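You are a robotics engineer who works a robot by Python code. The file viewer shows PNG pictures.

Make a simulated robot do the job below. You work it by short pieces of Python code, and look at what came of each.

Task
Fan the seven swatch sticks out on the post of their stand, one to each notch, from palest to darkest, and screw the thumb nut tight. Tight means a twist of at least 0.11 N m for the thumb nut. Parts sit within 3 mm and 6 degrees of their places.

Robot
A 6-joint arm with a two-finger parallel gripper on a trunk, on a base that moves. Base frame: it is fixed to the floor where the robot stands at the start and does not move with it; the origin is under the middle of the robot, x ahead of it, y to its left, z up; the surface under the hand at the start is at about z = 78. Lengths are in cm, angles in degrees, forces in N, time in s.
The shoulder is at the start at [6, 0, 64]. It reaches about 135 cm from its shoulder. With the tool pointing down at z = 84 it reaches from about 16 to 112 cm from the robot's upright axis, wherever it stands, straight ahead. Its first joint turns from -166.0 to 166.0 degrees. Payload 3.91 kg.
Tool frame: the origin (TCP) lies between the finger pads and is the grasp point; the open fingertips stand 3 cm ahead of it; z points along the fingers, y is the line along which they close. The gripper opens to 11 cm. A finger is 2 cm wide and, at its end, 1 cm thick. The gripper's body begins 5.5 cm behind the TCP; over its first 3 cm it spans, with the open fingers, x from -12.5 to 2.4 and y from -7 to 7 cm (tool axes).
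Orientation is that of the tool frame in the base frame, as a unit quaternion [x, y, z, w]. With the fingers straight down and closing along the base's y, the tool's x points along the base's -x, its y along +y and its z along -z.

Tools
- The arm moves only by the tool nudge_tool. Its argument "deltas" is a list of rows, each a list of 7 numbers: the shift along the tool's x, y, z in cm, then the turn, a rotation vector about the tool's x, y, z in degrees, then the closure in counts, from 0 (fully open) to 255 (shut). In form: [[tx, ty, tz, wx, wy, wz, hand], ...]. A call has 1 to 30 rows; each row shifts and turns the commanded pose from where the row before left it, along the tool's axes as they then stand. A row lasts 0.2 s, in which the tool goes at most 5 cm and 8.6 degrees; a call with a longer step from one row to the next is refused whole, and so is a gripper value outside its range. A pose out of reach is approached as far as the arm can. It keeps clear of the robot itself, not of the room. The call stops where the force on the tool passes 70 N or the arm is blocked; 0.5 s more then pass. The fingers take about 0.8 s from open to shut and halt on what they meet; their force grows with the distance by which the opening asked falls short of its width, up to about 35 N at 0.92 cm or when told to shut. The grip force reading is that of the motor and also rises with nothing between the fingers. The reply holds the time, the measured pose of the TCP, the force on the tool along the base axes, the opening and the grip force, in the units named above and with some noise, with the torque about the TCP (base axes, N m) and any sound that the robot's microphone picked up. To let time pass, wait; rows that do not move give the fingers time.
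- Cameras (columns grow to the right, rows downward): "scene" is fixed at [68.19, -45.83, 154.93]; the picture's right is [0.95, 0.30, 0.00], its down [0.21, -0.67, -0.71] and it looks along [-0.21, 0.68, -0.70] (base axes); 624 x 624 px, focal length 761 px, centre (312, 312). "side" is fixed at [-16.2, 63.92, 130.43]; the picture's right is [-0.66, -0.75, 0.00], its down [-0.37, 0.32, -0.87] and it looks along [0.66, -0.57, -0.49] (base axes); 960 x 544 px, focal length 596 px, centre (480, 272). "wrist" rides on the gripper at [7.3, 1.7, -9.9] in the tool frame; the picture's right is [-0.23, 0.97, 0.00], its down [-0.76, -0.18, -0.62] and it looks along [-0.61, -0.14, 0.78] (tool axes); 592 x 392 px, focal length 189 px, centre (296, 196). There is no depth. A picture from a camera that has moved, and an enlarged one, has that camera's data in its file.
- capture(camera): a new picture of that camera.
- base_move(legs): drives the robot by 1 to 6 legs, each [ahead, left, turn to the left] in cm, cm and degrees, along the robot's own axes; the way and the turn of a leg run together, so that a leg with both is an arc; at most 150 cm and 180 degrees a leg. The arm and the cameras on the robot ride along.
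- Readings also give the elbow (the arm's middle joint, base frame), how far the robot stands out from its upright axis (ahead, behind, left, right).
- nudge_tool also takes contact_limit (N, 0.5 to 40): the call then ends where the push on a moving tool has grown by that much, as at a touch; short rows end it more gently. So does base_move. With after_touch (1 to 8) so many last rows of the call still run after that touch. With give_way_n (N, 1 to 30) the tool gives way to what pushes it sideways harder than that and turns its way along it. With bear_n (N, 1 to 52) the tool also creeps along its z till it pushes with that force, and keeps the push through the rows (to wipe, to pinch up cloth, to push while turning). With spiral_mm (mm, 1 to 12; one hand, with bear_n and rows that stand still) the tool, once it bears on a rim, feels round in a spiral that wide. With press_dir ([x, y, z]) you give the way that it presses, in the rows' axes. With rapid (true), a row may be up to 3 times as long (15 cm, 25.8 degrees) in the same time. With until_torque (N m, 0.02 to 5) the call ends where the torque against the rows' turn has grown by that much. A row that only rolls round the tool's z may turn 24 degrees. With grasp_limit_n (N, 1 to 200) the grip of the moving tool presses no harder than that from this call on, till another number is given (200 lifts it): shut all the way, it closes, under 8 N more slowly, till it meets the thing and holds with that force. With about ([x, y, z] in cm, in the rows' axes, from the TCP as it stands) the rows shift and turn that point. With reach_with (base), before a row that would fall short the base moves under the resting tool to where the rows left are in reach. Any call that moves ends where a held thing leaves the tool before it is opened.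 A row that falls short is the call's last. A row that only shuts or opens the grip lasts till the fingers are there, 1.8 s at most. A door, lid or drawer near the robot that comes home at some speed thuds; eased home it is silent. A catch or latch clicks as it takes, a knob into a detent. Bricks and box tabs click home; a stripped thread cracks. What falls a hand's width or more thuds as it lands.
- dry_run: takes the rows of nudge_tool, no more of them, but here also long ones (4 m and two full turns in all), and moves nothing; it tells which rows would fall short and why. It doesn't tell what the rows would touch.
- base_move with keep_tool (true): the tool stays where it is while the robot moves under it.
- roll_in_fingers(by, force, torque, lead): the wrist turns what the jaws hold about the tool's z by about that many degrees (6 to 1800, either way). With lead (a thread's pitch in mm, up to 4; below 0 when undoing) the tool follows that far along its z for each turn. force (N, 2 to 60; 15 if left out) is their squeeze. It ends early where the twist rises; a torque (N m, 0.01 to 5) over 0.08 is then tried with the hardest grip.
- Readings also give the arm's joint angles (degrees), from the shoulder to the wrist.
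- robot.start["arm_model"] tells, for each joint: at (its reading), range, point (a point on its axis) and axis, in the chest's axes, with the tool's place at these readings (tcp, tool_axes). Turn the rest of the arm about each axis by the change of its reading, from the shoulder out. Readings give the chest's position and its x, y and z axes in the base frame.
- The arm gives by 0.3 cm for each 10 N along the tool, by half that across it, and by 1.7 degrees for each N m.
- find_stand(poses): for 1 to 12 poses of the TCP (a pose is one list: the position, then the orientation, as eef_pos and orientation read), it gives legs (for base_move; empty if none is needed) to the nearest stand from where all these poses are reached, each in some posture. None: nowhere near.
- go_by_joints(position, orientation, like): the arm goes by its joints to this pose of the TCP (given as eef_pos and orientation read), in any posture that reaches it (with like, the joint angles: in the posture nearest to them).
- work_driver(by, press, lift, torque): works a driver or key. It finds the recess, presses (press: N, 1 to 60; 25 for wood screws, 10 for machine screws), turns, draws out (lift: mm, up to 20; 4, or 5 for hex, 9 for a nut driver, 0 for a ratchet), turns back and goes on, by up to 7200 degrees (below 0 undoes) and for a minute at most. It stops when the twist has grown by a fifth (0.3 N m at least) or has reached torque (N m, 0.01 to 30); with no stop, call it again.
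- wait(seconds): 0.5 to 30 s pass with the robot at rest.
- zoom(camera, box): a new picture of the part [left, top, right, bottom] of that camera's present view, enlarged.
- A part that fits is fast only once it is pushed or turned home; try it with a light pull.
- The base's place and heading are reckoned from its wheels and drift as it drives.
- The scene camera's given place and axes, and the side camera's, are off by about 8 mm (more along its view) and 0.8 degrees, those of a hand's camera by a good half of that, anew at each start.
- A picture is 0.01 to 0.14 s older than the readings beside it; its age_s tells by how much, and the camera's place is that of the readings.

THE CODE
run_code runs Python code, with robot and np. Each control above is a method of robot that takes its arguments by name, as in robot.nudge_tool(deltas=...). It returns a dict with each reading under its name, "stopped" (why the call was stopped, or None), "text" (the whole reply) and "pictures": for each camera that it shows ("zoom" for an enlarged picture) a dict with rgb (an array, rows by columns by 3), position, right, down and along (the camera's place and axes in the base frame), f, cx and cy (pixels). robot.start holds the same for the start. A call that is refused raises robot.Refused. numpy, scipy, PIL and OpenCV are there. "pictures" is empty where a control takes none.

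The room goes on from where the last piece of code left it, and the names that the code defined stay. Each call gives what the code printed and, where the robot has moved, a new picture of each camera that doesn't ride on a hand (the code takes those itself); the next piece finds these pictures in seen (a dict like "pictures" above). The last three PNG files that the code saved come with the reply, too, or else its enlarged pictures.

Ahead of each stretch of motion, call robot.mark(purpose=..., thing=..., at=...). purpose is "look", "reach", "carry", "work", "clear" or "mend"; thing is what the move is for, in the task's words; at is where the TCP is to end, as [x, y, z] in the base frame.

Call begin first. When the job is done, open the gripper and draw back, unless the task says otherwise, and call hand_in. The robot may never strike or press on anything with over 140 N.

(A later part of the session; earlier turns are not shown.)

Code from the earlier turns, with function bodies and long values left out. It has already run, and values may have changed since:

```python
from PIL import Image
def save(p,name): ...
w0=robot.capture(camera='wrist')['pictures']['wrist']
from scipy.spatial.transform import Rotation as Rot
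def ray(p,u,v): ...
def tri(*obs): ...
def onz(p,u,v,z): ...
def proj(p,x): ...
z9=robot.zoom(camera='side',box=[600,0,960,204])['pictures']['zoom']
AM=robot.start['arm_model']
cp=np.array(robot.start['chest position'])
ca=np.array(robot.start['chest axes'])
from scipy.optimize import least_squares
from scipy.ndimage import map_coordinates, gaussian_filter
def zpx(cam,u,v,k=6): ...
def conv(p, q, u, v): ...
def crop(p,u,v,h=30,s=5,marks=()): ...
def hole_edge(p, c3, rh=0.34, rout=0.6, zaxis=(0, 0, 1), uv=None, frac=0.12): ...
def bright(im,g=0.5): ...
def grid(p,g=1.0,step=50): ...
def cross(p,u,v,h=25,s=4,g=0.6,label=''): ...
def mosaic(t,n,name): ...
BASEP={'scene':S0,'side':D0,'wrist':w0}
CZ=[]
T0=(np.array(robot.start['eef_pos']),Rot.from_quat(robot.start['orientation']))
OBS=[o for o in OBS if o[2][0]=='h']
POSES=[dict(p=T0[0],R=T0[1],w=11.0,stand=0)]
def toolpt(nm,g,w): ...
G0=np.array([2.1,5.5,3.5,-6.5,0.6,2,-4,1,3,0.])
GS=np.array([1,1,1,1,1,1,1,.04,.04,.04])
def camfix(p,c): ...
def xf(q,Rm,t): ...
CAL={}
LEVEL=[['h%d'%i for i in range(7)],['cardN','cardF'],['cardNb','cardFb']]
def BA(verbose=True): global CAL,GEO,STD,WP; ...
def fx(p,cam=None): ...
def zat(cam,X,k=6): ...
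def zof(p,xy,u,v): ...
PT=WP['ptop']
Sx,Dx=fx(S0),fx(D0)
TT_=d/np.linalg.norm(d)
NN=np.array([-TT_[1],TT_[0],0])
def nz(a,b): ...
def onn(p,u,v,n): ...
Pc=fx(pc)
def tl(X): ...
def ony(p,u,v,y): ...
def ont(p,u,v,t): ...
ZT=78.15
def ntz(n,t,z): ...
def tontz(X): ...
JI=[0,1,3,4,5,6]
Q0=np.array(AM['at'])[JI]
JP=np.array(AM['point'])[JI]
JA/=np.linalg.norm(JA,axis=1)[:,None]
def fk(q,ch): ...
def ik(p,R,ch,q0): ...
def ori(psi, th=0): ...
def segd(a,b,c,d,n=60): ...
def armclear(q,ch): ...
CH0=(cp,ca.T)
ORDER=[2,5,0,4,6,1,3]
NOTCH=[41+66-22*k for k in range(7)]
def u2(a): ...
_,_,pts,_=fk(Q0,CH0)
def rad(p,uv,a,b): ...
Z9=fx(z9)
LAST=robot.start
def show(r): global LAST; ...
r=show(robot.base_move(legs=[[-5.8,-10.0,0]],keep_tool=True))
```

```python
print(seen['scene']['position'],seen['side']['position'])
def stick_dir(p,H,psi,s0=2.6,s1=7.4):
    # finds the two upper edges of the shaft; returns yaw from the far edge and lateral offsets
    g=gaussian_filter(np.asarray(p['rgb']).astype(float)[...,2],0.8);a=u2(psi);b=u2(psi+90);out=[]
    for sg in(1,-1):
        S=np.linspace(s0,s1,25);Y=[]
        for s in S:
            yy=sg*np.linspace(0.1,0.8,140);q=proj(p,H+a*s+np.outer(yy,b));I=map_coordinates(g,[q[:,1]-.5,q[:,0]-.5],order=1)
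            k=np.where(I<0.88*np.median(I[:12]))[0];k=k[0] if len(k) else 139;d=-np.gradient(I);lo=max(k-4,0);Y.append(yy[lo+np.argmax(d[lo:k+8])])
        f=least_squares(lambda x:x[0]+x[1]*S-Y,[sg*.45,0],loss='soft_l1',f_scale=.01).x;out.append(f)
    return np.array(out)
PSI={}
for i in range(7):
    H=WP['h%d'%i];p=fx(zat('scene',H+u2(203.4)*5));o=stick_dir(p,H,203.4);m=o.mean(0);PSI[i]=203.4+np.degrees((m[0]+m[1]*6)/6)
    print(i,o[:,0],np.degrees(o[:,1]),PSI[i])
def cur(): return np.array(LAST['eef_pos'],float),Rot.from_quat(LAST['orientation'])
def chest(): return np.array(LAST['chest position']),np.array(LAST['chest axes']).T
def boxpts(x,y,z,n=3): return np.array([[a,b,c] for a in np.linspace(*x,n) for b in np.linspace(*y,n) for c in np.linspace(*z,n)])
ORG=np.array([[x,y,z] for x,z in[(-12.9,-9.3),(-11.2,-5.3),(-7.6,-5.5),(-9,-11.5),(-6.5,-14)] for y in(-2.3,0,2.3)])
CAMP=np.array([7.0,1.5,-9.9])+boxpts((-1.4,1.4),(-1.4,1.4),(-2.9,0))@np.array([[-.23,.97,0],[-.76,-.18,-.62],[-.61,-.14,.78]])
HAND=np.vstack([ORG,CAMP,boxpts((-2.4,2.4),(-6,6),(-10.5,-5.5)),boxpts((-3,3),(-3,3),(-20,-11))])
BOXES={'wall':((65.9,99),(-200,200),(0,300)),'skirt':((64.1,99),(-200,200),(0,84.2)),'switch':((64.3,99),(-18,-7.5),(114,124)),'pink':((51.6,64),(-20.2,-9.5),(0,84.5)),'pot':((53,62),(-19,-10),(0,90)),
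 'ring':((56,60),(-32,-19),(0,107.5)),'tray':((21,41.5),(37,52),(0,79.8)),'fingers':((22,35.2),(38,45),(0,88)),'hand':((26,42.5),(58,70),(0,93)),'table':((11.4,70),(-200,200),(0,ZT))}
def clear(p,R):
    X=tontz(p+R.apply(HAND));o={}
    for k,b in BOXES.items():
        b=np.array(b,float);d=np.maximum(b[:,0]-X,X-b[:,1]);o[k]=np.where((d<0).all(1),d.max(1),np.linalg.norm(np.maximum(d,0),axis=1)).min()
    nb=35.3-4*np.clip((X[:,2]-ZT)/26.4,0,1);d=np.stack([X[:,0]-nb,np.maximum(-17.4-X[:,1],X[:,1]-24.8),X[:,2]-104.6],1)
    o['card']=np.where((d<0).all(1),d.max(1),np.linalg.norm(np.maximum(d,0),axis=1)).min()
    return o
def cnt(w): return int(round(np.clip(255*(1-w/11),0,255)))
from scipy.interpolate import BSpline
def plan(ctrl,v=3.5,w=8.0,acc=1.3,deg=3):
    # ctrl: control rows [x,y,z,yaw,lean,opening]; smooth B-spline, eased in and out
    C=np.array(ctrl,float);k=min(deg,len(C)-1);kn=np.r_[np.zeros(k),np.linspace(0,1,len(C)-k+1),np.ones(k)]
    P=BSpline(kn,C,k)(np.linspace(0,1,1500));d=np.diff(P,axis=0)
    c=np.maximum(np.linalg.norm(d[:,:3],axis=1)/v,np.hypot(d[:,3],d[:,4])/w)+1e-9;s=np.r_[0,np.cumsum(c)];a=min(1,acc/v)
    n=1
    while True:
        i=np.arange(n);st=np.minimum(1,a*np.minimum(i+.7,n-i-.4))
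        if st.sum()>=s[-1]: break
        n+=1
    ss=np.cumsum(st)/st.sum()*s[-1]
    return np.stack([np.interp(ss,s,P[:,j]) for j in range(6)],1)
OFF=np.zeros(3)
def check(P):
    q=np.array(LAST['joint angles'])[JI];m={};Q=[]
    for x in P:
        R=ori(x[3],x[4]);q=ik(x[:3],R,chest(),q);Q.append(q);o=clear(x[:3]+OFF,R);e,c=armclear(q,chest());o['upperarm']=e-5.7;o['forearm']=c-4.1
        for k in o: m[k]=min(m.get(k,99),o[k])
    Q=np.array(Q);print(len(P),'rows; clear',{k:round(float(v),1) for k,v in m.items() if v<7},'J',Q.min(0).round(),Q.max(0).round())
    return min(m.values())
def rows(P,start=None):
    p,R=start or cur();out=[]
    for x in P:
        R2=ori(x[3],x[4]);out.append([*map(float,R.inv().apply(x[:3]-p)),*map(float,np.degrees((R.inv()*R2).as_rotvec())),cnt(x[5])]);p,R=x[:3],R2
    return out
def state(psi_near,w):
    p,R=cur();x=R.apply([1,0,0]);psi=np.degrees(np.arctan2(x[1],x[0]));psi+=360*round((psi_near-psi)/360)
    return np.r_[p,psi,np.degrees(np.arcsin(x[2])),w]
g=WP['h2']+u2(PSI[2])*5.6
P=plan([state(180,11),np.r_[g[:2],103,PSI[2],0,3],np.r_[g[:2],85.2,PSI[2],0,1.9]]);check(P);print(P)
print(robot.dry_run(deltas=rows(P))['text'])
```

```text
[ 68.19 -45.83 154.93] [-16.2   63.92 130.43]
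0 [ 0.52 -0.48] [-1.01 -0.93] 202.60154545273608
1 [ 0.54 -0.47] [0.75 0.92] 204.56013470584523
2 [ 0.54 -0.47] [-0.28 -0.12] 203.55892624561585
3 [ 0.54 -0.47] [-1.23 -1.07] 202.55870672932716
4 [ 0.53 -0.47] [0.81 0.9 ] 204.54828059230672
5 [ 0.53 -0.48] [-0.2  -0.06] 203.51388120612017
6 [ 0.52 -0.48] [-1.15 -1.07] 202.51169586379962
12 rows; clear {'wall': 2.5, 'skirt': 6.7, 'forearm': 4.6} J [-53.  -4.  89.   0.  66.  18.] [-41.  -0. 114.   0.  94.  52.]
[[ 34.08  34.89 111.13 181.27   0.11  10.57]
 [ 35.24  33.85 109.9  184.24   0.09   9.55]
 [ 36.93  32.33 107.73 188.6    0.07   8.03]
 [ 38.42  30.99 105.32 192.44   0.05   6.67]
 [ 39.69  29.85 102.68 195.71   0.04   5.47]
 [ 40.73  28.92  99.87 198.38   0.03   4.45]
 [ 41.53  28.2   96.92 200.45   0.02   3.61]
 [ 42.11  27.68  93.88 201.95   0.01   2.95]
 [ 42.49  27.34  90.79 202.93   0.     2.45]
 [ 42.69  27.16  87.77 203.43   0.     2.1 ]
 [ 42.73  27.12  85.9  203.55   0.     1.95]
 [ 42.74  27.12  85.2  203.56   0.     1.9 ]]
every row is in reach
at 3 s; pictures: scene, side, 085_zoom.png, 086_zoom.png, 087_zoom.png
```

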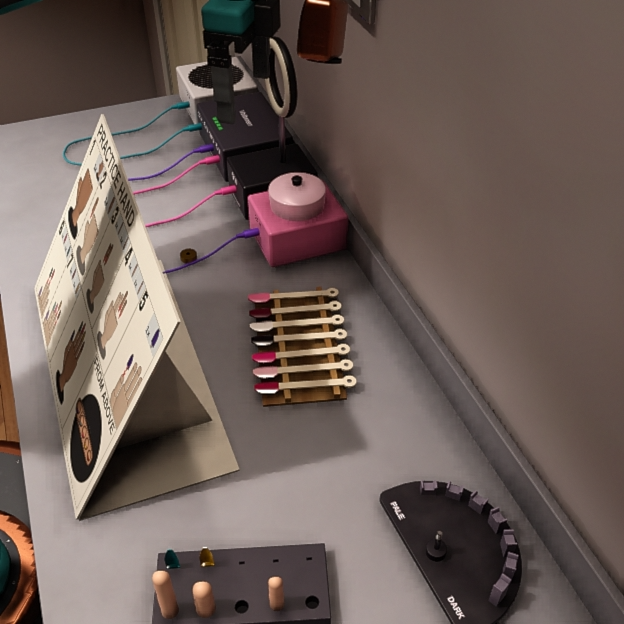

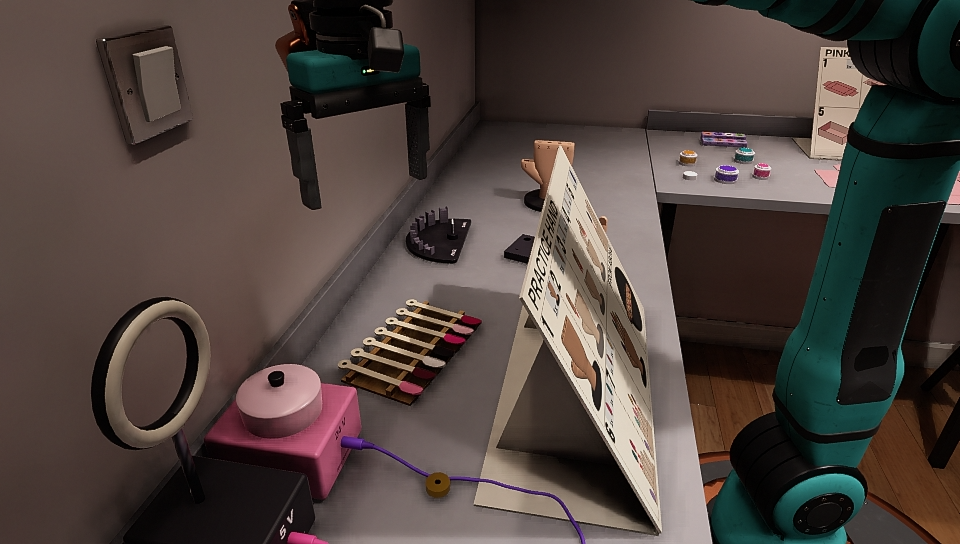

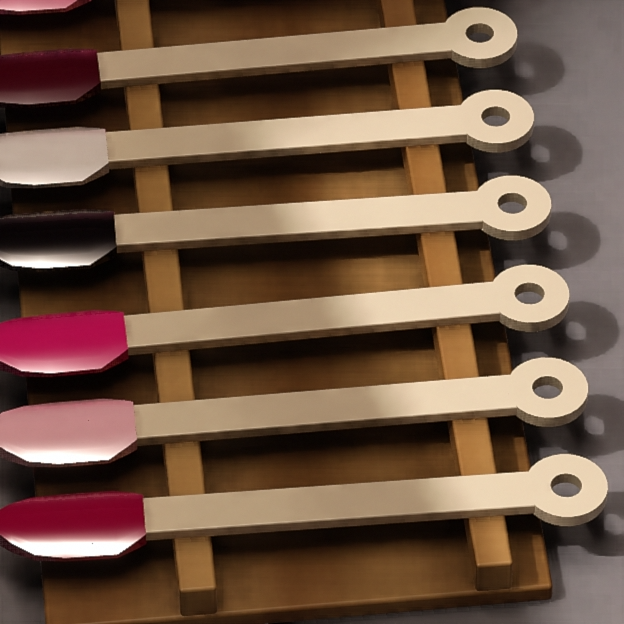

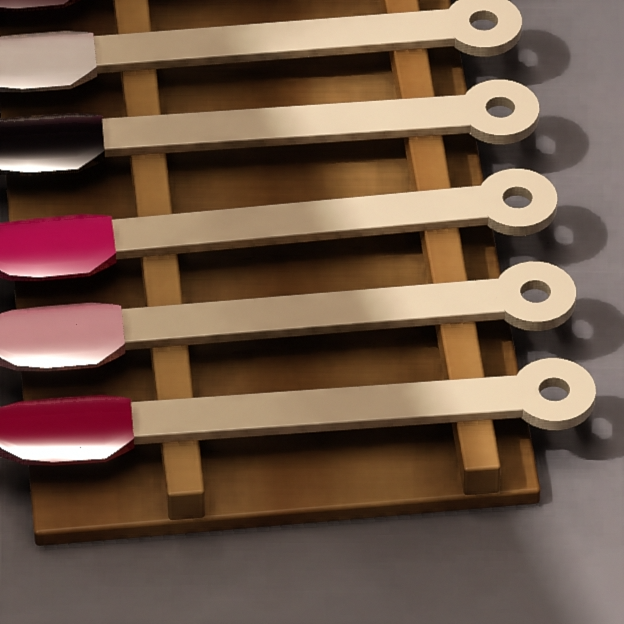

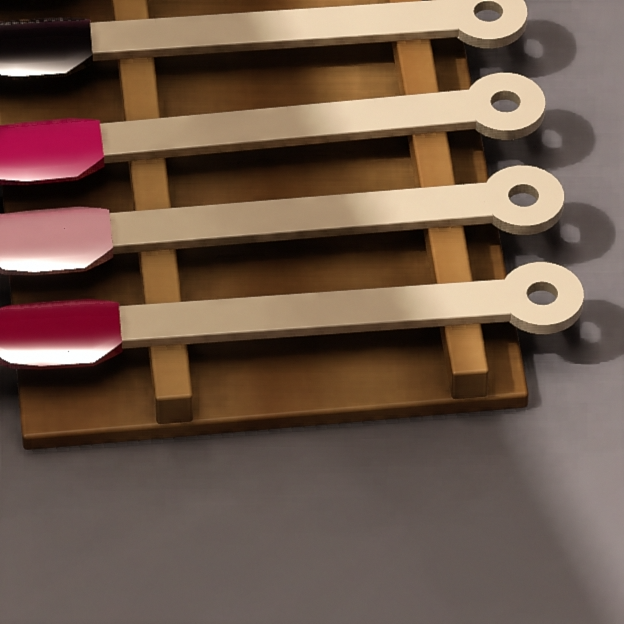

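```python
PSI={0:202.4,1:204.3,2:203.3,3:202.3,4:204.3,5:203.3,6:202.3}
g=WP['h2']+u2(PSI[2])*5.6
robot.mark(purpose='reach',thing='palest (white) swatch stick',at=[g[0],g[1],82.1])
P=plan([state(180,11),np.r_[g[:2],103,PSI[2],0,2.0],np.r_[g[:2],84.8,PSI[2],0,2.0]])
r=show(robot.nudge_tool(deltas=rows(P)));print(P[-1],list(r['pictures']))
def wcap():
    p=robot.capture(camera='wrist')['pictures']['wrist'];p['cam']='wrist';BASEP['wrist']=p;return p
w=wcap();save(w,'a.png')
p,R=cur()
a=zat('scene',p+R.apply([-2,0,-4]),3.3);b=zat('side',p+R.apply([0,0,-4]),2.8)
Image.fromarray(grid(a,.6)).save('b.png');Image.fromarray(grid(b,.6)).save('c.png')
```

```text
{'stopped': None, 't': 7.0, 'eef_pos': [42.63, 27.21, 84.93], 'orientation': [-0.201, 0.98, 0.001, -0.001], 'force': [-0.2, -0.1, 1.1], 'torque': [-0.03, -0.02, -0.01], 'gripper_width': 1.98, 'grip_force': 0.1, 'joint angles': [-41.5, -0.6, 0.0, 114.2, 0.1, 66.3, 18.2]}
["joints allow a turn about the tool's z of: [150.0, -190.0]"]
[ 42.73  27.14  84.8  203.3    0.     2.  ] []
at 7 s; pictures: scene, side, a.png, b.png, c.png
```

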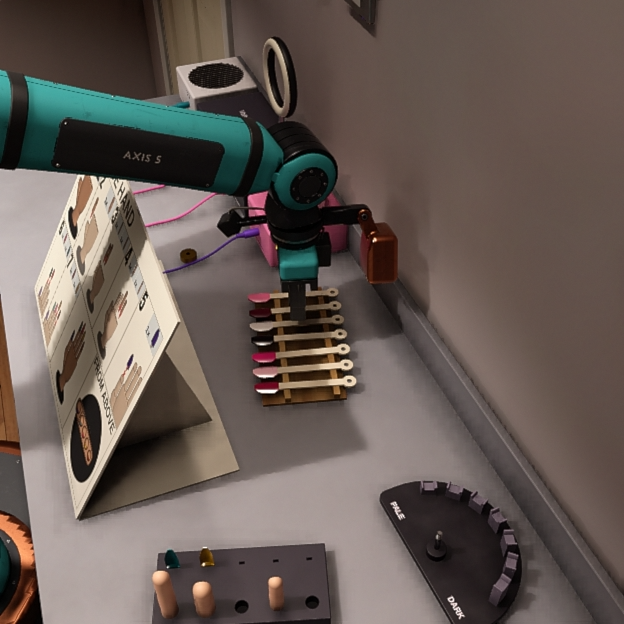

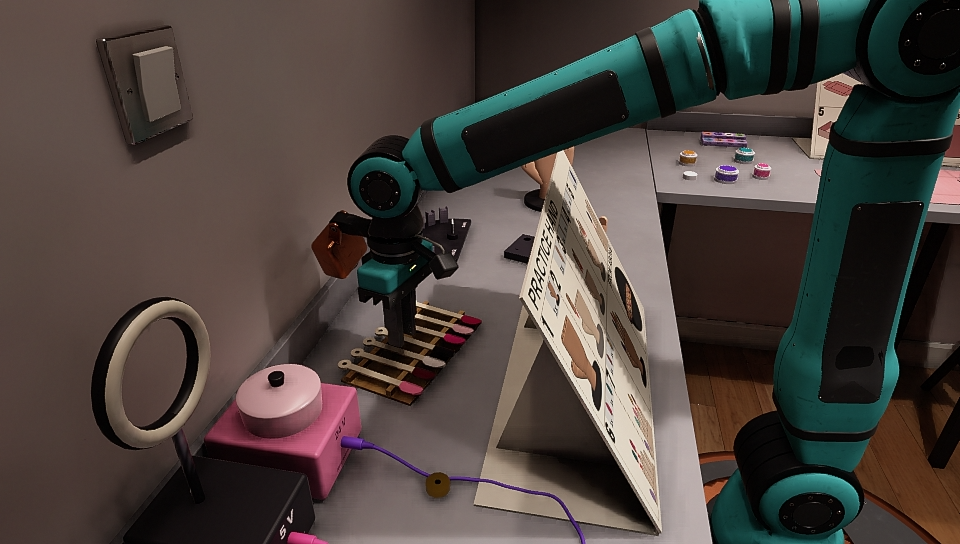

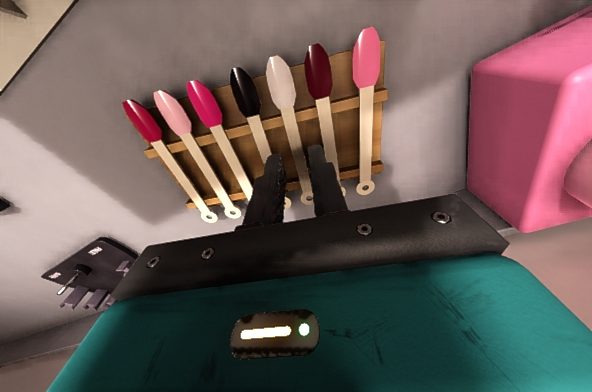

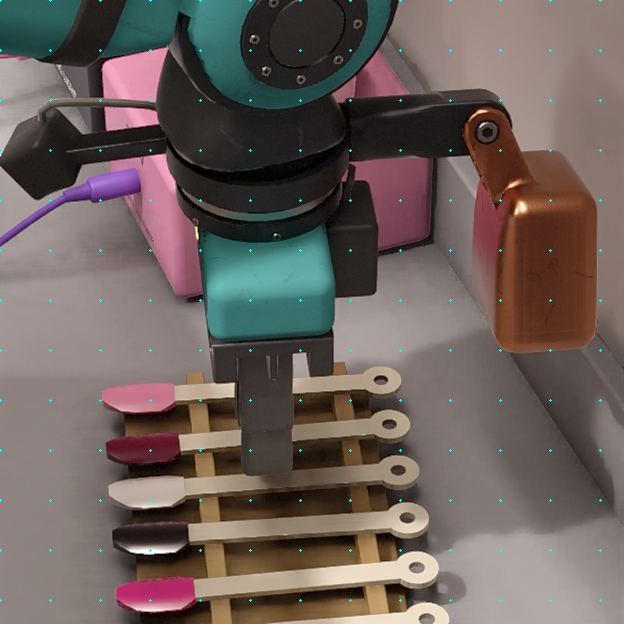

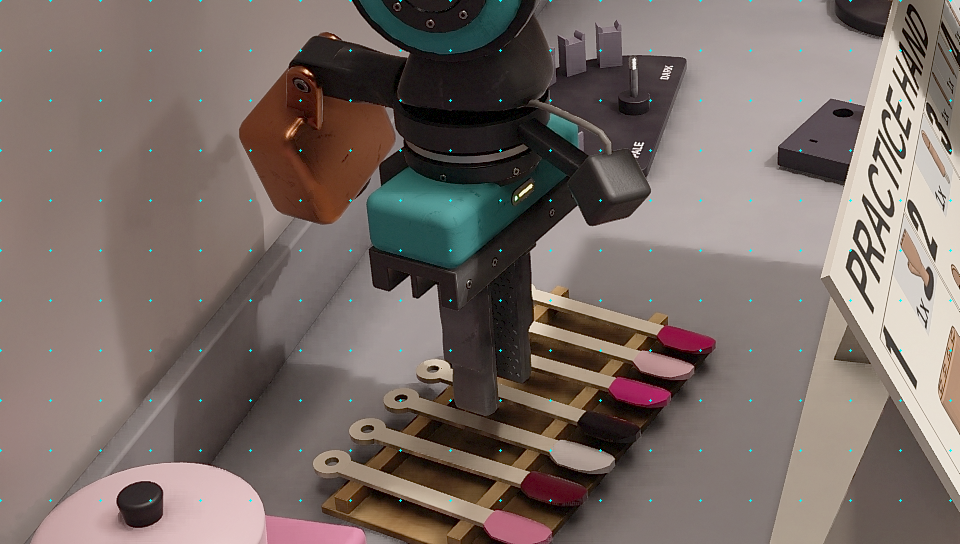

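```python
STAND=1
def newpose():
    p,R=cur();POSES.append(dict(p=p,R=R,w=LAST['gripper_width'],stand=STAND));return len(POSES)-1
def stT():
    s=STD[min(STAND,len(STD)-1)];return Rot.from_euler('z',s[2],degrees=True).as_matrix(),np.array([s[0],s[1],0])
def toW(x): Rm,t=stT();return np.asarray(x)@Rm.T+t
def toB(x): Rm,t=stT();return (np.asarray(x)-t)@Rm
def fx(p,cam=None):
    cam=cam or p['cam'];q=camfix(p,CAL[cam]);return xf(q,*stT()) if cam=='wrist' else q
def ptW(nm):
    X=toolpt(nm,GEO,LAST['gripper_width']);p,R=cur()
    return WP[nm] if X is None else toW(p+R.apply(X))
def propose(L,name='a.png',n=6):
    global CZ
    CZ=[];t=[]
    for i,(cam,nm) in enumerate(L):
        X=ptW(nm);p=zat(cam,X);c=proj(fx(p),X);CZ.append([cam,p,nm,c]);t.append(cross(p,*c,h=50 if cam=='wrist' else 25,s=2 if cam=='wrist' else 4,label='%d %s %s'%(i,cam,nm)))
    mosaic(t,n,name)
def accept(K,xy):
    for i,m in xy.items():
        cam,p,nm,c=CZ[i];o=np.array(m)%200-100;OBS.append((cam,p,nm,c+o/(2 if cam=='wrist' else 4),K))
K=newpose()
propose([('side',n) for n in('sPPa','sPPb','sPMb','AP','AM')]+[('scene','BM'),('wrist','h0'),('wrist','h2'),('wrist','h5'),('wrist','h6'),('wrist','ptop'),('wrist','AP'),('wrist','AM'),('wrist','BM')])
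p,R=cur();o1=zat('scene',p+R.apply([-9,0,-10]),6);o2=zat('side',p+R.apply([0,0,-10]),5.5)
Image.fromarray(grid(o1,.6)).save('b.png');Image.fromarray(grid(o2,.6)).save('c.png')
```

```text
at 7 s; pictures: a.png, b.png, c.png
```

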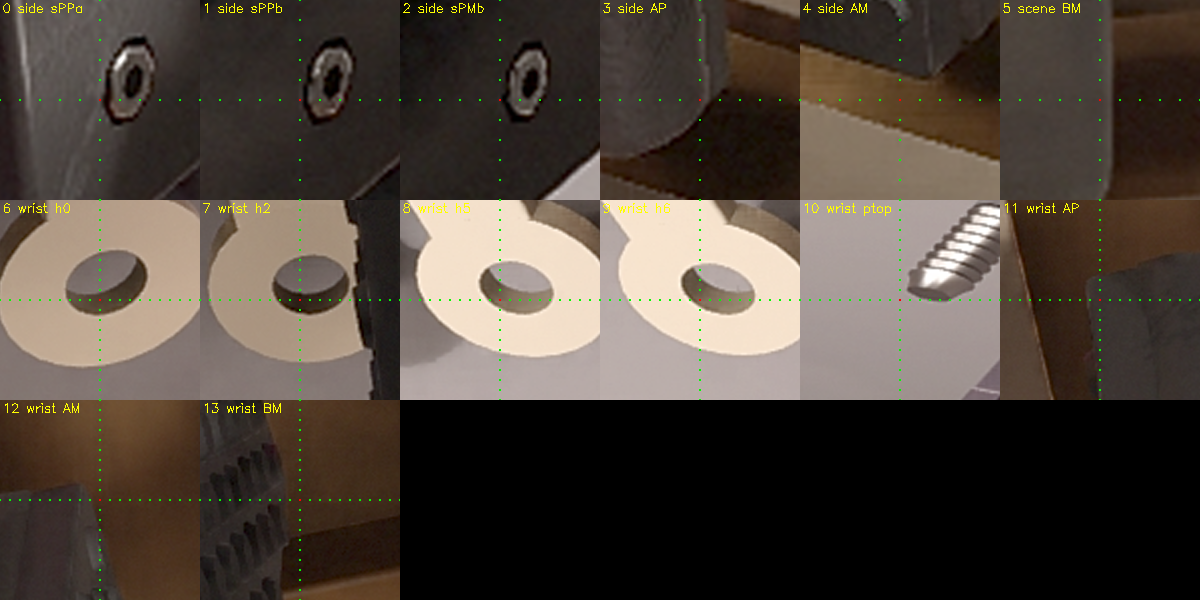

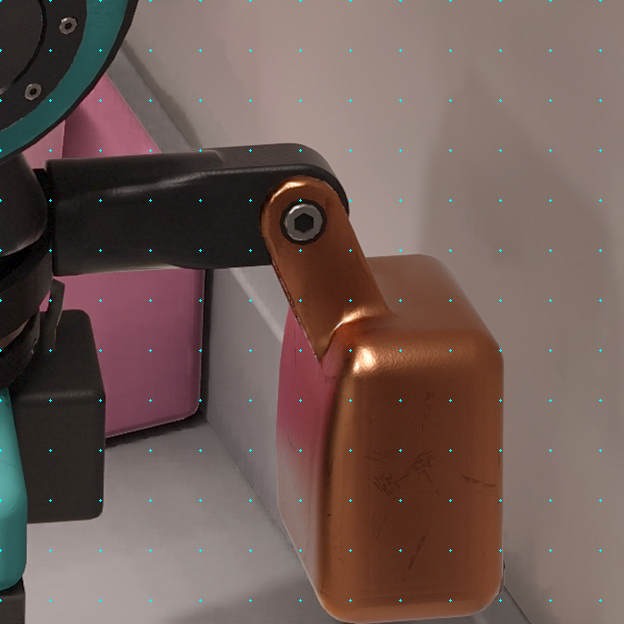

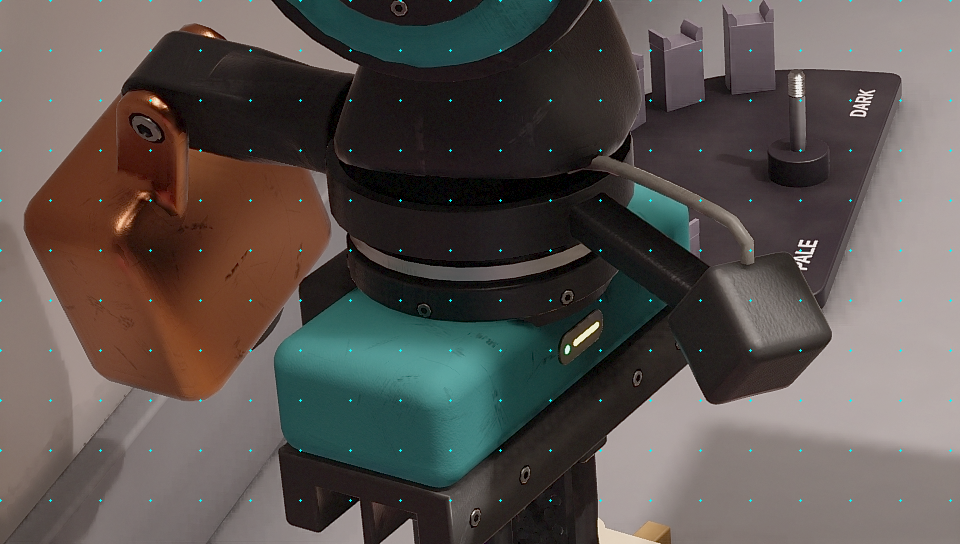

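```python
accept(K,{0:(133,82),1:(332,83),2:(530,83),4:(930,79),6:(106,284),7:(311,285),8:(517,287),9:(718,289),10:(929,291),11:(1087,283),12:(83,483)})
BA()
p,R=cur();pW=toW(p);RW=Rot.from_matrix(stT()[0])*R
def tlp(P_,u,v,axis,val):
    o,d=ray(P_,u,v);o=RW.inv().apply(o-pW);d=RW.inv().apply(d);return o+d*(val-o[axis])/d[axis]
O1,O2=fx(o1),fx(o2)
print('scene pod');
for uv in((503,360),(503,590),(430,257),(350,622),(278,500)): print([tlp(O1,*uv,1,y) for y in(-3.5,0,3.5)])
print('side pod')
for uv in((24,222),(190,401),(330,228),(100,378)): print([tlp(O2,*uv,0,x) for x in(-8,-10,-12.5)])
print('scene cam')
for uv in((0,160),(38,118),(43,199)): print([tlp(fx(a),*uv,1,y) for y in(0,1,3)])
print('side cam')
for uv in((831,335),(790,254),(716,404)): print([tlp(O2,*uv,1,y) for y in(0,1,3)])
print(RW.inv().apply(WP['h2']-pW))
```

```text
side AP 0 [ 0.04 -0.01]
   wrist AP 0 [ 0.   -0.06]
   wrist AM 0 [-0.05 -0.08]
   wrist AP 1 [0.08 0.05]
   wrist AM 1 [0.08 0.06]
cost 32.6197718420401 197
scene [-0.76 -0.2   0.12  0.9   0.22  0.42] [0.18 0.12 0.15 0.06 0.1  0.11]
side [ 0.2  -0.65  0.73 -0.34 -0.09 -0.19] [0.12 0.08 0.09 0.04 0.12 0.1 ]
wrist [-0.08  0.4   0.12 -0.2   0.21  0.25] [0.02 0.04 0.04 0.09 0.09 0.08]
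[ 2.36  4.6   2.53 -6.44  0.55  1.68 -4.88  0.99  3.01  0.09] [[ 0.    0.    0.  ]
 [-0.05 -0.15 -0.06]]
cardF [ 13.9   32.92 104.54] [0.05 0.05 0.06]
cardFb [ 14.11  33.08 104.38] [0.05 0.05 0.06]
cardN [ 39.92  -0.27 104.54] [0.08 0.07 0.06]
cardNb [ 40.12  -0.09 104.38] [0.08 0.07 0.06]
h0 [45.59 34.64 79.56] [0.07 0.06 0.06]
h1 [46.74 31.97 79.57] [0.07 0.06 0.06]
h2 [47.89 29.29 79.57] [0.07 0.06 0.06]
h3 [49.05 26.62 79.57] [0.07 0.06 0.06]
h4 [50.2  23.95 79.57] [0.07 0.06 0.06]
h5 [51.35 21.28 79.57] [0.08 0.07 0.06]
h6 [52.5  18.6  79.57] [0.08 0.07 0.06]
nut [21.35 37.1  79.2 ] [0.06 0.05 0.06]
ptop [67.77 -1.91 82.91] [0.11 0.11 0.06]
scene pod
[array([-12.49,  -3.5 , -11.18]), array([-13.38,   0.  ,  -8.35]), array([-14.26,   3.5 ,  -5.52])]
[array([-12.99,  -3.5 ,  -4.79]), array([-13.9 ,   0.  ,  -1.66]), array([-14.81,   3.5 ,   1.47])]
[array([-10.77,  -3.5 , -13.98]), array([-11.57,   0.  , -11.28]), array([-12.37,   3.5 ,  -8.59])]
[array([-9.67, -3.5 , -4.18]), array([-10.41,   0.  ,  -1.02]), array([-11.16,   3.5 ,   2.15])]
[array([-7.92, -3.5 , -7.8 ]), array([-8.59,  0.  , -4.81]), array([-9.25,  3.5 , -1.82])]
side pod
[array([ -8.  ,   6.37, -12.38]), array([-10.  ,   4.27, -10.98]), array([-12.5 ,   1.64,  -9.23])]
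[array([-8.  ,  1.64, -5.29]), array([-10.  ,  -0.66,  -3.6 ]), array([-12.5 ,  -3.54,  -1.48])]
[array([-8.  , -4.54, -7.26]), array([-10.  ,  -7.1 ,  -5.65]), array([-12.5 , -10.3 ,  -3.63])]
[array([-8.  ,  4.66, -7.48]), array([-10.  ,   2.49,  -5.88]), array([-12.5 ,  -0.23,  -3.87])]
scene cam
[array([  9.75,   0.  , -12.59]), array([  9.8 ,   1.  , -11.84]), array([  9.9 ,   3.  , -10.33])]
[array([  8.19,   0.  , -14.41]), array([  8.22,   1.  , -13.68]), array([  8.28,   3.  , -12.23])]
[array([  8.29,   0.  , -10.61]), array([ 8.32,  1.  , -9.83]), array([ 8.38,  3.  , -8.27])]
side cam
[array([  9.1 ,   0.  , -10.49]), array([  9.64,   1.  , -11.12]), array([ 10.72,   3.  , -12.36])]
[array([  8.1,   0. , -12.3]), array([  8.66,   1.  , -12.89]), array([  9.78,   3.  , -14.07])]
[array([ 6.06,  0.  , -7.94]), array([ 6.65,  1.  , -8.61]), array([ 7.84,  3.  , -9.95])]
[-5.76  0.01  5.36]
at 7 s; pictures: none, as the robot has not moved
```

```python
ZT=78.02;BOXES['table']=((11.4,70),(-200,200),(0,ZT));PT=WP['ptop']
c=cnt(2.0)
r=show(robot.nudge_tool(deltas=[[0,0,1.2,0,0,0,c],[0,0,1.2,0,0,0,c],[0,0,.53,0,0,0,c],[0,0,0,0,0,0,c],[0,0,0,0,0,0,255]],grasp_limit_n=22))
w=wcap();p,R=cur()
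a=zat('wrist',toW(p+R.apply([-1,0,2.5])),3);b=zat('side',toW(p+R.apply([0,0,2.5])),7)
Image.fromarray(grid(a,.6)).save('a.png');Image.fromarray(grid(b,.6)).save('b.png')
```

```text
{'stopped': None, 't': 9.2, 'eef_pos': [42.75, 27.17, 81.93], 'orientation': [-0.2, 0.98, 0.0, 0.001], 'force': [-0.1, 0.9, 0.0], 'torque': [-0.04, -0.01, 0.0], 'gripper_width': 0.89, 'grip_force': 21.5, 'joint angles': [-41.5, 0.4, 0.0, 116.4, 0.0, 62.9, 18.3]}
['mean force: [0.03, -0.08, -0.02]', "joints allow a turn about the tool's z of: [150.0, -190.0]"]
at 9 s; pictures: scene, side, a.png, b.png
```

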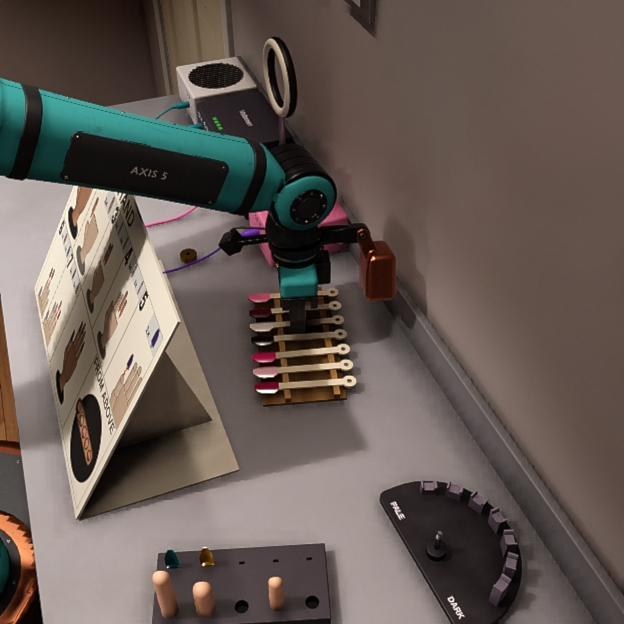

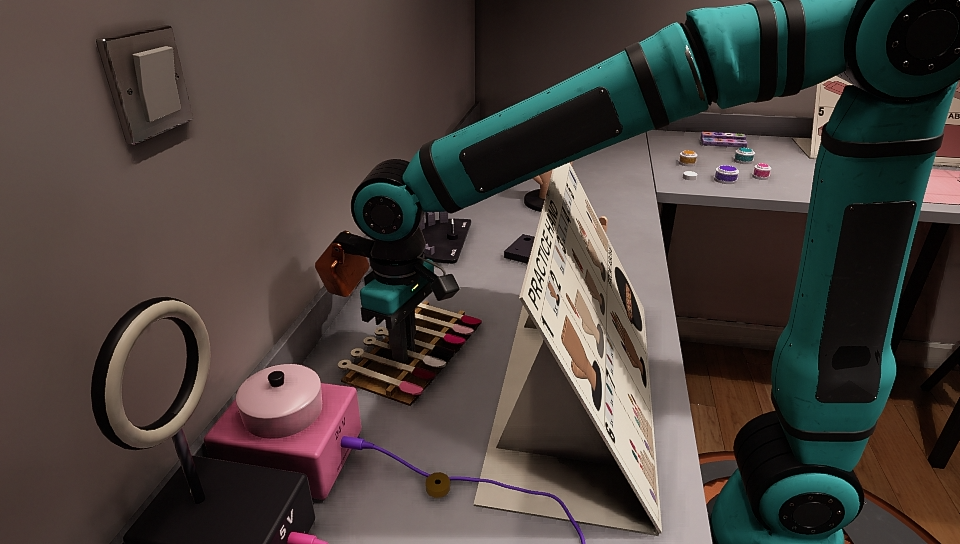

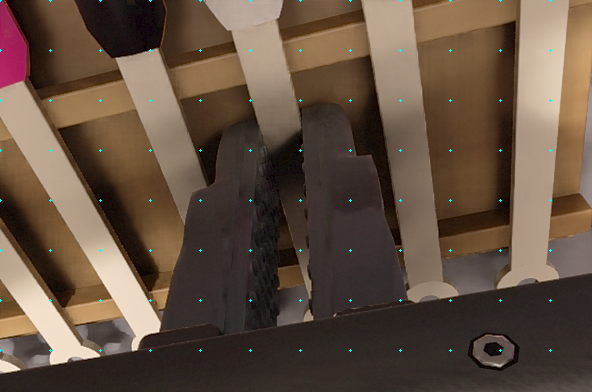

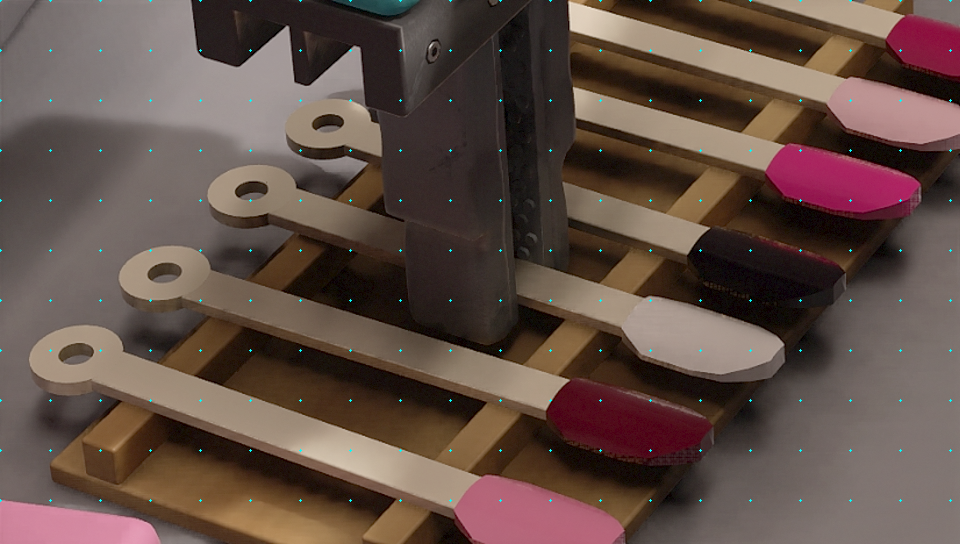

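```python
np.set_printoptions(precision=3)
def camR(p): return np.array([p['right'],p['down'],p['along']],float).T
w=wcap();p,R=cur()
for ww,(pp,RR) in((w0,T0),(w,(p,R))): print(RR.inv().apply(ww['position']-pp),RR.inv().as_matrix()@camR(ww))
print([o[1]['position'] for o in OBS if o[4]==1 and o[0]=='wrist'],w['position'])
def findhole(X,cams=('scene','side'),name='a.png',guess=None):
    ob=[];t=[]
    for cam in cams:
        q=zat(cam,X);Q=fx(q);c,rr,E=hole_edge(Q,X,uv=None if guess is None else guess[cam]);ob.append((Q,*c));t.append(crop(q,*c,h=50,s=4,marks=E));print(cam,onz(Q,*c,X[2]),round(rr,3))
    Image.fromarray(np.hstack(t)).save(name)
    return tri(*ob) if len(ob)>1 else (onz(*ob[0],X[2]),0)
H,e=findhole(WP['h2']);print(H,e,WP['h2'])
```

```text
[ 7.27   1.69  -9.997] [[-0.229 -0.761 -0.607]
 [ 0.974 -0.179 -0.142]
 [-0.    -0.623  0.782]]
[ 7.466  1.739 -9.955] [[-0.225 -0.762 -0.607]
 [ 0.975 -0.177 -0.139]
 [-0.001 -0.623  0.782]]
[array([35.23, 25.78, 94.84]), array([35.23, 25.78, 94.84]), array([35.23, 25.78, 94.84]), array([35.23, 25.78, 94.84]), array([35.23, 25.78, 94.84]), array([35.23, 25.78, 94.84]), array([35.23, 25.78, 94.84])] [35.18 25.84 91.87]
scene [47.92  29.26  79.565] 0.339
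side [48.027 29.144 79.565] 0.342
[47.939 29.19  79.636] [0.001 0.001] [47.889 29.294 79.565]
at 9 s; pictures: a.png
```

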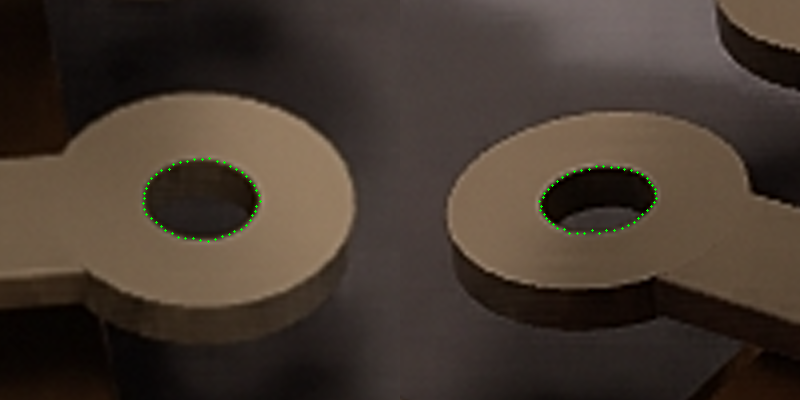

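```python
MP=np.array([7.33,1.72,-9.94]);MR=Rot.from_matrix([[-0.227,-0.7615,-0.607],[0.974,-0.178,-0.141],[0,-0.623,0.782]]).as_matrix()
def toolfromcam(w):
    R=Rot.from_matrix(camR(w)@MR.T);return np.array(w['position'])-R.apply(MP),R
def setw(q,p,R):
    q['position']=p+R.apply(MP);q['right'],q['down'],q['along']=(R.as_matrix()@MR).T
def avgpose(A,B): return (A[0]+B[0])/2,Rot.concatenate([A[1],B[1]]).mean()
for k in(0,1):
    ws=[o[1] for o in OBS if o[4]==k and o[0]=='wrist'];p_,R_=avgpose((POSES[k]['p'],POSES[k]['R']),toolfromcam(ws[0]));POSES[k].update(p=p_,R=R_)
    for q in ws: setw(q,p_,R_)
import inspect
consts=list(BA.__code__.co_consts)
def BA(verbose=True):
    global CAL,WP,GEO,STD,DP
    names=sorted({o[2] for o in OBS if toolpt(o[2],G0,11) is None})
    X0=[tri(*[(o[1],*o[3]) for o in OBS if o[2]==n])[0] for n in names]
    ns=max(p['stand'] for p in POSES)
    x0=np.concatenate([np.zeros(18),G0,np.zeros(6*len(POSES)),np.zeros(3*ns),np.ravel(X0)])
    def un(x):
        k=28+6*len(POSES)
        return dict(zip(('scene','side','wrist'),x[:18].reshape(3,6))),x[18:28],x[28:k].reshape(-1,6),np.vstack([np.zeros(3),x[k:k+3*ns].reshape(-1,3)]),dict(zip(names,x[k+3*ns:].reshape(-1,3)))
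    def res(x,show=False):
        C,g,dp,st,W=un(x);r=[];TT=[]
        for P,d in zip(POSES,dp):
            Rd=Rot.from_rotvec(np.radians(d[3:])).as_matrix();t=P['p']+d[:3]-Rd@P['p']
            s=st[P['stand']];Rs=Rot.from_euler('z',s[2],degrees=True).as_matrix()
            TT.append((Rs@Rd,Rs@t+[s[0],s[1],0]))
        for cam,p,nm,uv,k in OBS:
            q=camfix(p,C[cam]);P=POSES[k]
            if cam=='wrist': q=xf(q,*TT[k])
            X=toolpt(nm,g,P['w'])
            X=W[nm] if X is None else TT[k][0]@(P['p']+P['R'].apply(X))+TT[k][1]
            dep=(X-q['position'])@q['along'];e=(proj(q,X)-uv)*dep/p['f']
            sg=0.05 if nm[0] in 'AB' else 0.02
            if show and np.abs(e).max()>0.04: print('  ',cam,nm,k,e)
            r+=list(e/sg)
        for cam,k in(('scene',1),('side',1),('wrist',.55)): r+=list(C[cam]/(k*np.array([.5,.5,.9,.5,.5,.5])))
        r+=list((g-G0)/GS);r+=list((dp/np.array([.06,.06,.06,.08,.08,.08])).ravel());r+=list((st/np.array([1,1,1.])).ravel())
        for L in LEVEL:
            z=np.array([W[n][2] for n in L]);r+=list((z-z.mean())/0.01)
        return np.array(r)
    s=least_squares(res,x0,loss='soft_l1',f_scale=2)
    CAL,GEO,DP,STD,WP=un(s.x);res(s.x,verbose)
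    if verbose: print('cost',s.cost,len(s.fun),GEO,STD[-1],{n:WP[n] for n in('h0','h6','ptop','nut')})
BA();PT=WP['ptop']
def best():
    w=wcap();p,R=avgpose(cur(),toolfromcam(w));return p,R
H,e=findhole(WP['h2']);p,R=best();CMD=np.r_[P[-1][:2],81.87,203.3,0,0];print(p,CMD)
HT=ori(203.3).inv().apply(toB(H)-CMD[:3]);print('hole in tool',HT)
def cmdpose(): return CMD[:3].copy(),ori(CMD[3],CMD[4])
def go(P,extra=(),**kw):
    global CMD
    rw=rows(P,cmdpose())+list(extra)
    for i in range(0,len(rw),30):
        r=show(robot.nudge_tool(deltas=rw[i:i+30],**kw))
        if r['stopped']: break
    CMD=P[-1].copy();print('cmd',CMD,'meas-cmd',cur()[0]-CMD[:3]);return r
tg=toB(PT+[0,0,0.85])-ori(107).apply(HT)
P=plan([CMD,CMD+[0,0,3.5,0,0,0],np.r_[CMD[:2]+[3,-4],88.5,190,0,0],np.r_[tg[:2]+[-1,1.5],88.5,112,0,0],np.r_[tg,107,0,0]])
if check(P)>1:
    robot.mark(purpose='carry',thing='palest (white) swatch stick',at=[tg[0],tg[1],82.5])
    r=go(P)
```

```text
side AM 0 [-0.048  0.008]
   wrist BP 0 [-0.016  0.045]
   wrist AM 0 [-0.031 -0.041]
cost 14.13791564354662 197 [ 2.362  4.603  2.527 -6.434  0.554  1.675 -4.873  0.969  3.008  0.085] [-0.008 -0.129 -0.058] {'h0': array([45.634, 34.658, 79.61 ]), 'h6': array([52.542, 18.629, 79.611]), 'ptop': array([67.794, -1.88 , 82.94 ]), 'nut': array([21.403, 37.121, 79.22 ])}
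scene [47.964 29.28  79.61 ] 0.339
side [48.063 29.166 79.61 ] 0.342
[42.68  27.166 81.936] [ 42.727  27.142  81.87  203.3     0.      0.   ]
hole in tool [-5.694 -0.006  2.193]
15 rows; clear {'wall': 2.5, 'skirt': 4.5, 'forearm': 3.2} J [-41.  -1. 101.   0.  64.  18.] [-12.   9. 116.   0.  70.  85.]
{'stopped': None, 't': 12.9, 'eef_pos': [65.93, 3.53, 86.2], 'orientation': [0.594, 0.804, 0.001, -0.002], 'force': [-0.3, -0.3, -0.4], 'torque': [0.0, -0.02, -0.01], 'gripper_width': 0.89, 'grip_force': 22.0, 'joint angles': [-11.8, 8.8, 0.0, 101.6, 0.2, 69.4, 84.7]}
["joints allow a turn about the tool's z of: [80.0, -250.0]"]
cmd [ 66.145   3.764  85.983 107.      0.      0.   ] meas-cmd [-0.215 -0.234  0.217]
at 13 s; pictures: scene, side, a.png
```

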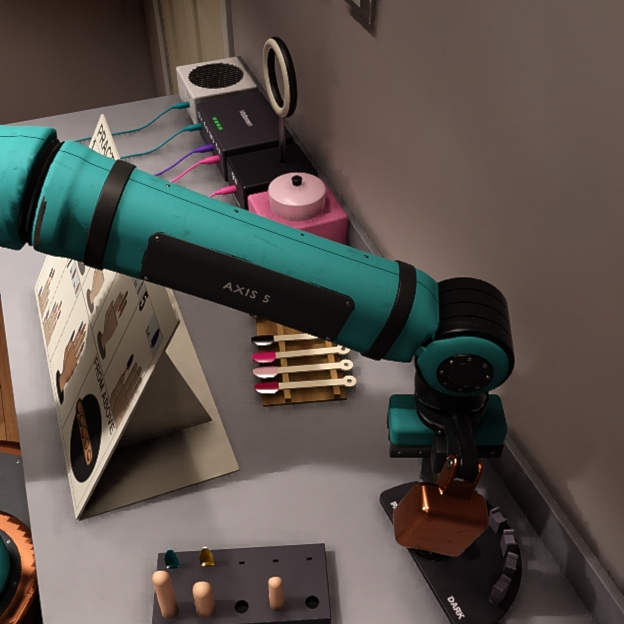

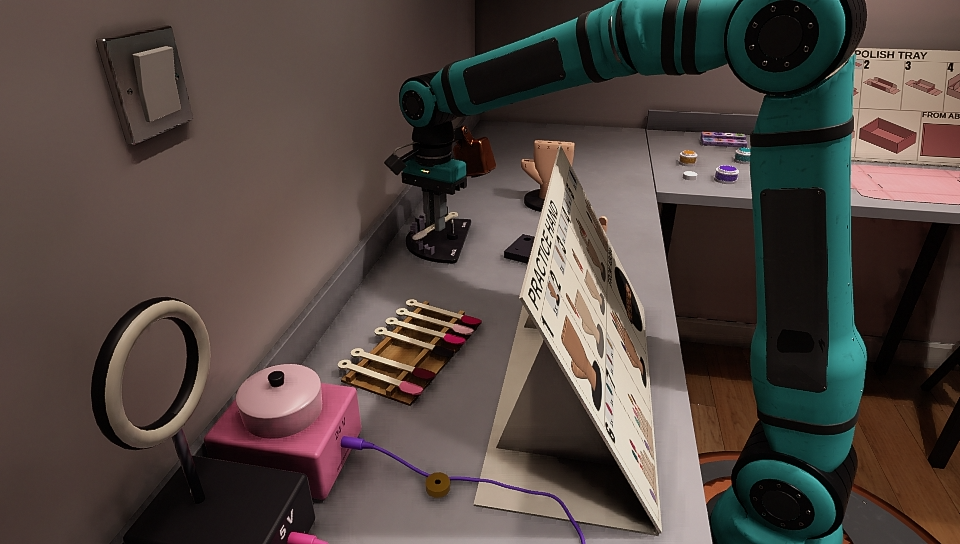

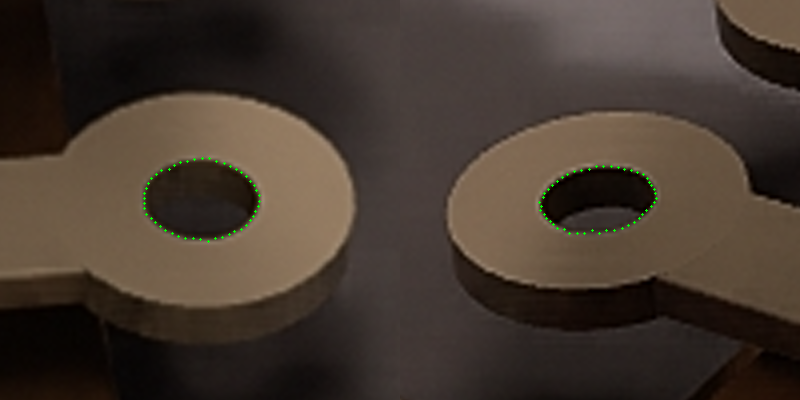

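```python
def newpose():
    p,R=best();POSES.append(dict(p=p,R=R,w=LAST['gripper_width'],stand=STAND));return len(POSES)-1
def poseW(k):
    P_=POSES[k];d=DP[k] if k<len(DP) else np.zeros(6)
    return toW(P_['p']+d[:3]),Rot.from_matrix(stT()[0])*Rot.from_rotvec(np.radians(d[3:]))*P_['R']
def ptW(nm):
    X=toolpt(nm,GEO,LAST['gripper_width']);p,R=poseW(len(POSES)-1)
    return WP[nm] if X is None else p+R.apply(X)
def propose(L,name='a.png',n=6):
    global CZ
    CZ=[];t=[]
    for i,(cam,nm) in enumerate(L):
        X=ptW(nm);p=zat(cam,X)
        if cam=='wrist': setw(p,POSES[-1]['p'],POSES[-1]['R'])
        c=proj(fx(p),X);CZ.append([cam,p,nm,c]);t.append(cross(p,*c,h=50 if cam=='wrist' else 25,s=2 if cam=='wrist' else 4,label='%d %s %s'%(i,cam,nm)))
    mosaic(t,n,name)
K=newpose();print(toolfromcam(wcap())[0],POSES[K]['p'])
propose([('side',n) for n in('sPPa','sPPb','sPMb','sPMa')]+[('scene',n) for n in('sMPa','sMPb','sMMb','sMMa')],n=4)
b=zat('side',PT+[0,2,0],8);Image.fromarray(grid(b,.6)).save('b.png')
p,R=cur();a=zat('wrist',toW(p+R.apply([-1,0,5])),2);Image.fromarray(grid(a,.6)).save('c.png')
```

```text
[65.904  3.539 86.214] [65.917  3.535 86.207]
at 13 s; pictures: a.png, b.png, c.png
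```

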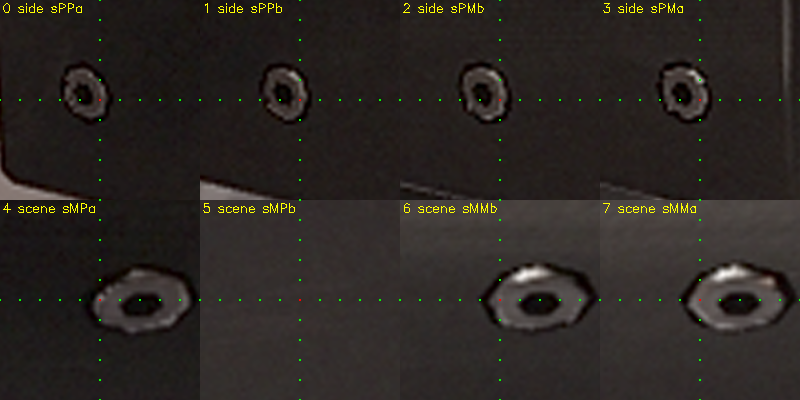

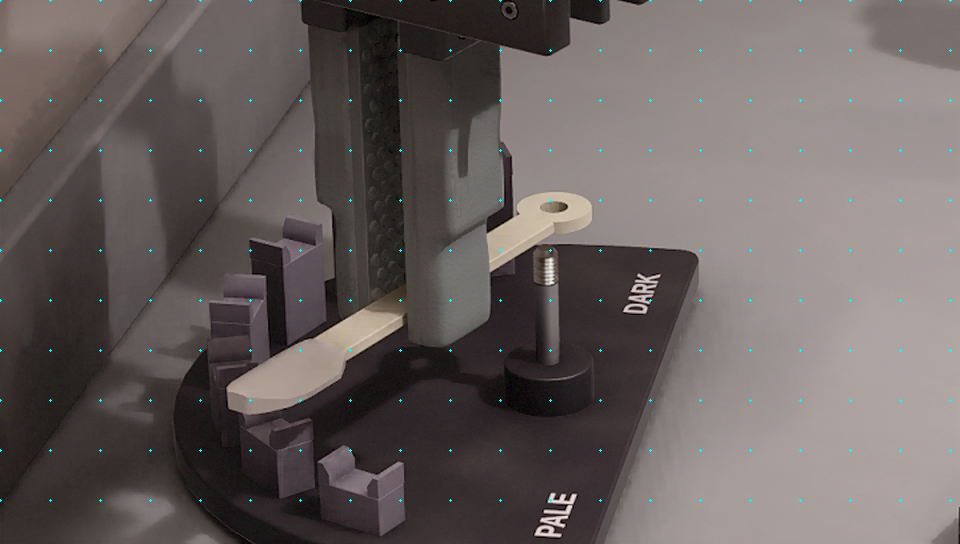

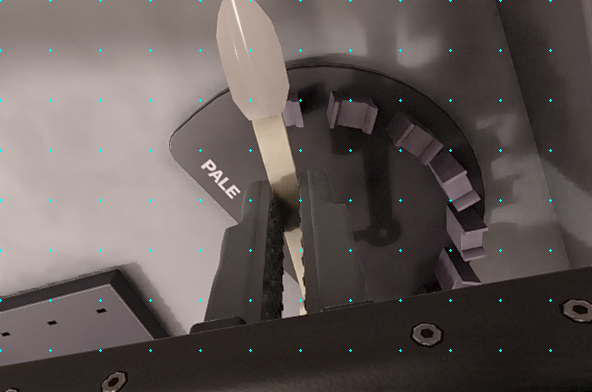

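```python
accept(K,{0:(83,94),1:(283,94),2:(482,94),3:(682,93),4:(141,304),6:(539,303),7:(739,303)})
BA();PT=WP['ptop'];print(DP[K])
pW,RW=poseW(K);Hp=pW+RW.apply(HT);print('pred hole-post',Hp-PT)
Hs,_=findhole(Hp,cams=('side',));print('side',Hs-PT)
print(RW.as_euler('ZYX',degrees=True))
```

```text
side AM 0 [-0.047  0.009]
   wrist BP 0 [-0.013  0.044]
cost 15.451334558049385 217 [ 2.363  4.599  2.525 -6.428  0.553  1.667 -4.869  0.969  3.008  0.082] [ 0.05  -0.127 -0.025] {'h0': array([45.622, 34.655, 79.623]), 'h6': array([52.514, 18.642, 79.624]), 'ptop': array([67.738, -1.848, 82.945]), 'nut': array([21.417, 37.128, 79.234])}
[ 0.049  0.019  0.014 -0.001  0.013 -0.021]
pred hole-post [-0.059 -0.192  1.063]
side [67.582 -2.03  84.008] 0.338
side [-0.155 -0.182  1.063]
[ 107.084   -0.199 -179.935]
at 13 s; pictures: a.png
```

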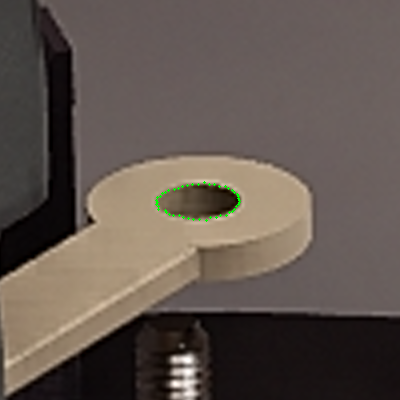

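```python
def wmove(d,n=1,c=255,yaw=0,still=0,**kw):
    p,R=cur();v=R.inv().apply(np.array(d,float))/n
    return show(robot.nudge_tool(deltas=[[*map(float,v),0,0,-yaw/n,c]]*n+[[0,0,0,0,0,0,c]]*still,**kw))
p0=cur()[0]
wmove([.155,.18,-.58],2);p,R=best();print(p-p0,toolfromcam(wcap())[0])
Hp=toW(p+R.apply(HT))+DP[K][:3];Hs,_=findhole(Hp,cams=('side',));print('pred',Hp-PT,'side',Hs-PT)
K=newpose()
propose([('side',n) for n in('sPPa','sPPb','sPMb','sPMa')]+[('scene',n) for n in('sMPa','sMPb','sMMb','sMMa')],n=4,name='b.png')
```

```text
{'stopped': None, 't': 13.9, 'eef_pos': [66.22, 3.85, 85.63], 'orientation': [0.594, 0.804, 0.001, -0.001], 'force': [0.5, 0.8, -0.4], 'torque': [-0.01, -0.01, 0.0], 'gripper_width': 0.89, 'grip_force': 22.0, 'joint angles': [-12.0, 9.3, 0.0, 101.8, 0.2, 68.8, 84.8]}
["joints allow a turn about the tool's z of: [80.0, -250.0]"]
[ 0.313  0.366 -0.59 ] [66.266  3.941 85.59 ]
side [67.728 -1.745 83.418] 0.339
pred [0.272 0.168 0.473] side [-0.01   0.103  0.473]
at 14 s; pictures: scene, side, a.png, b.png
```

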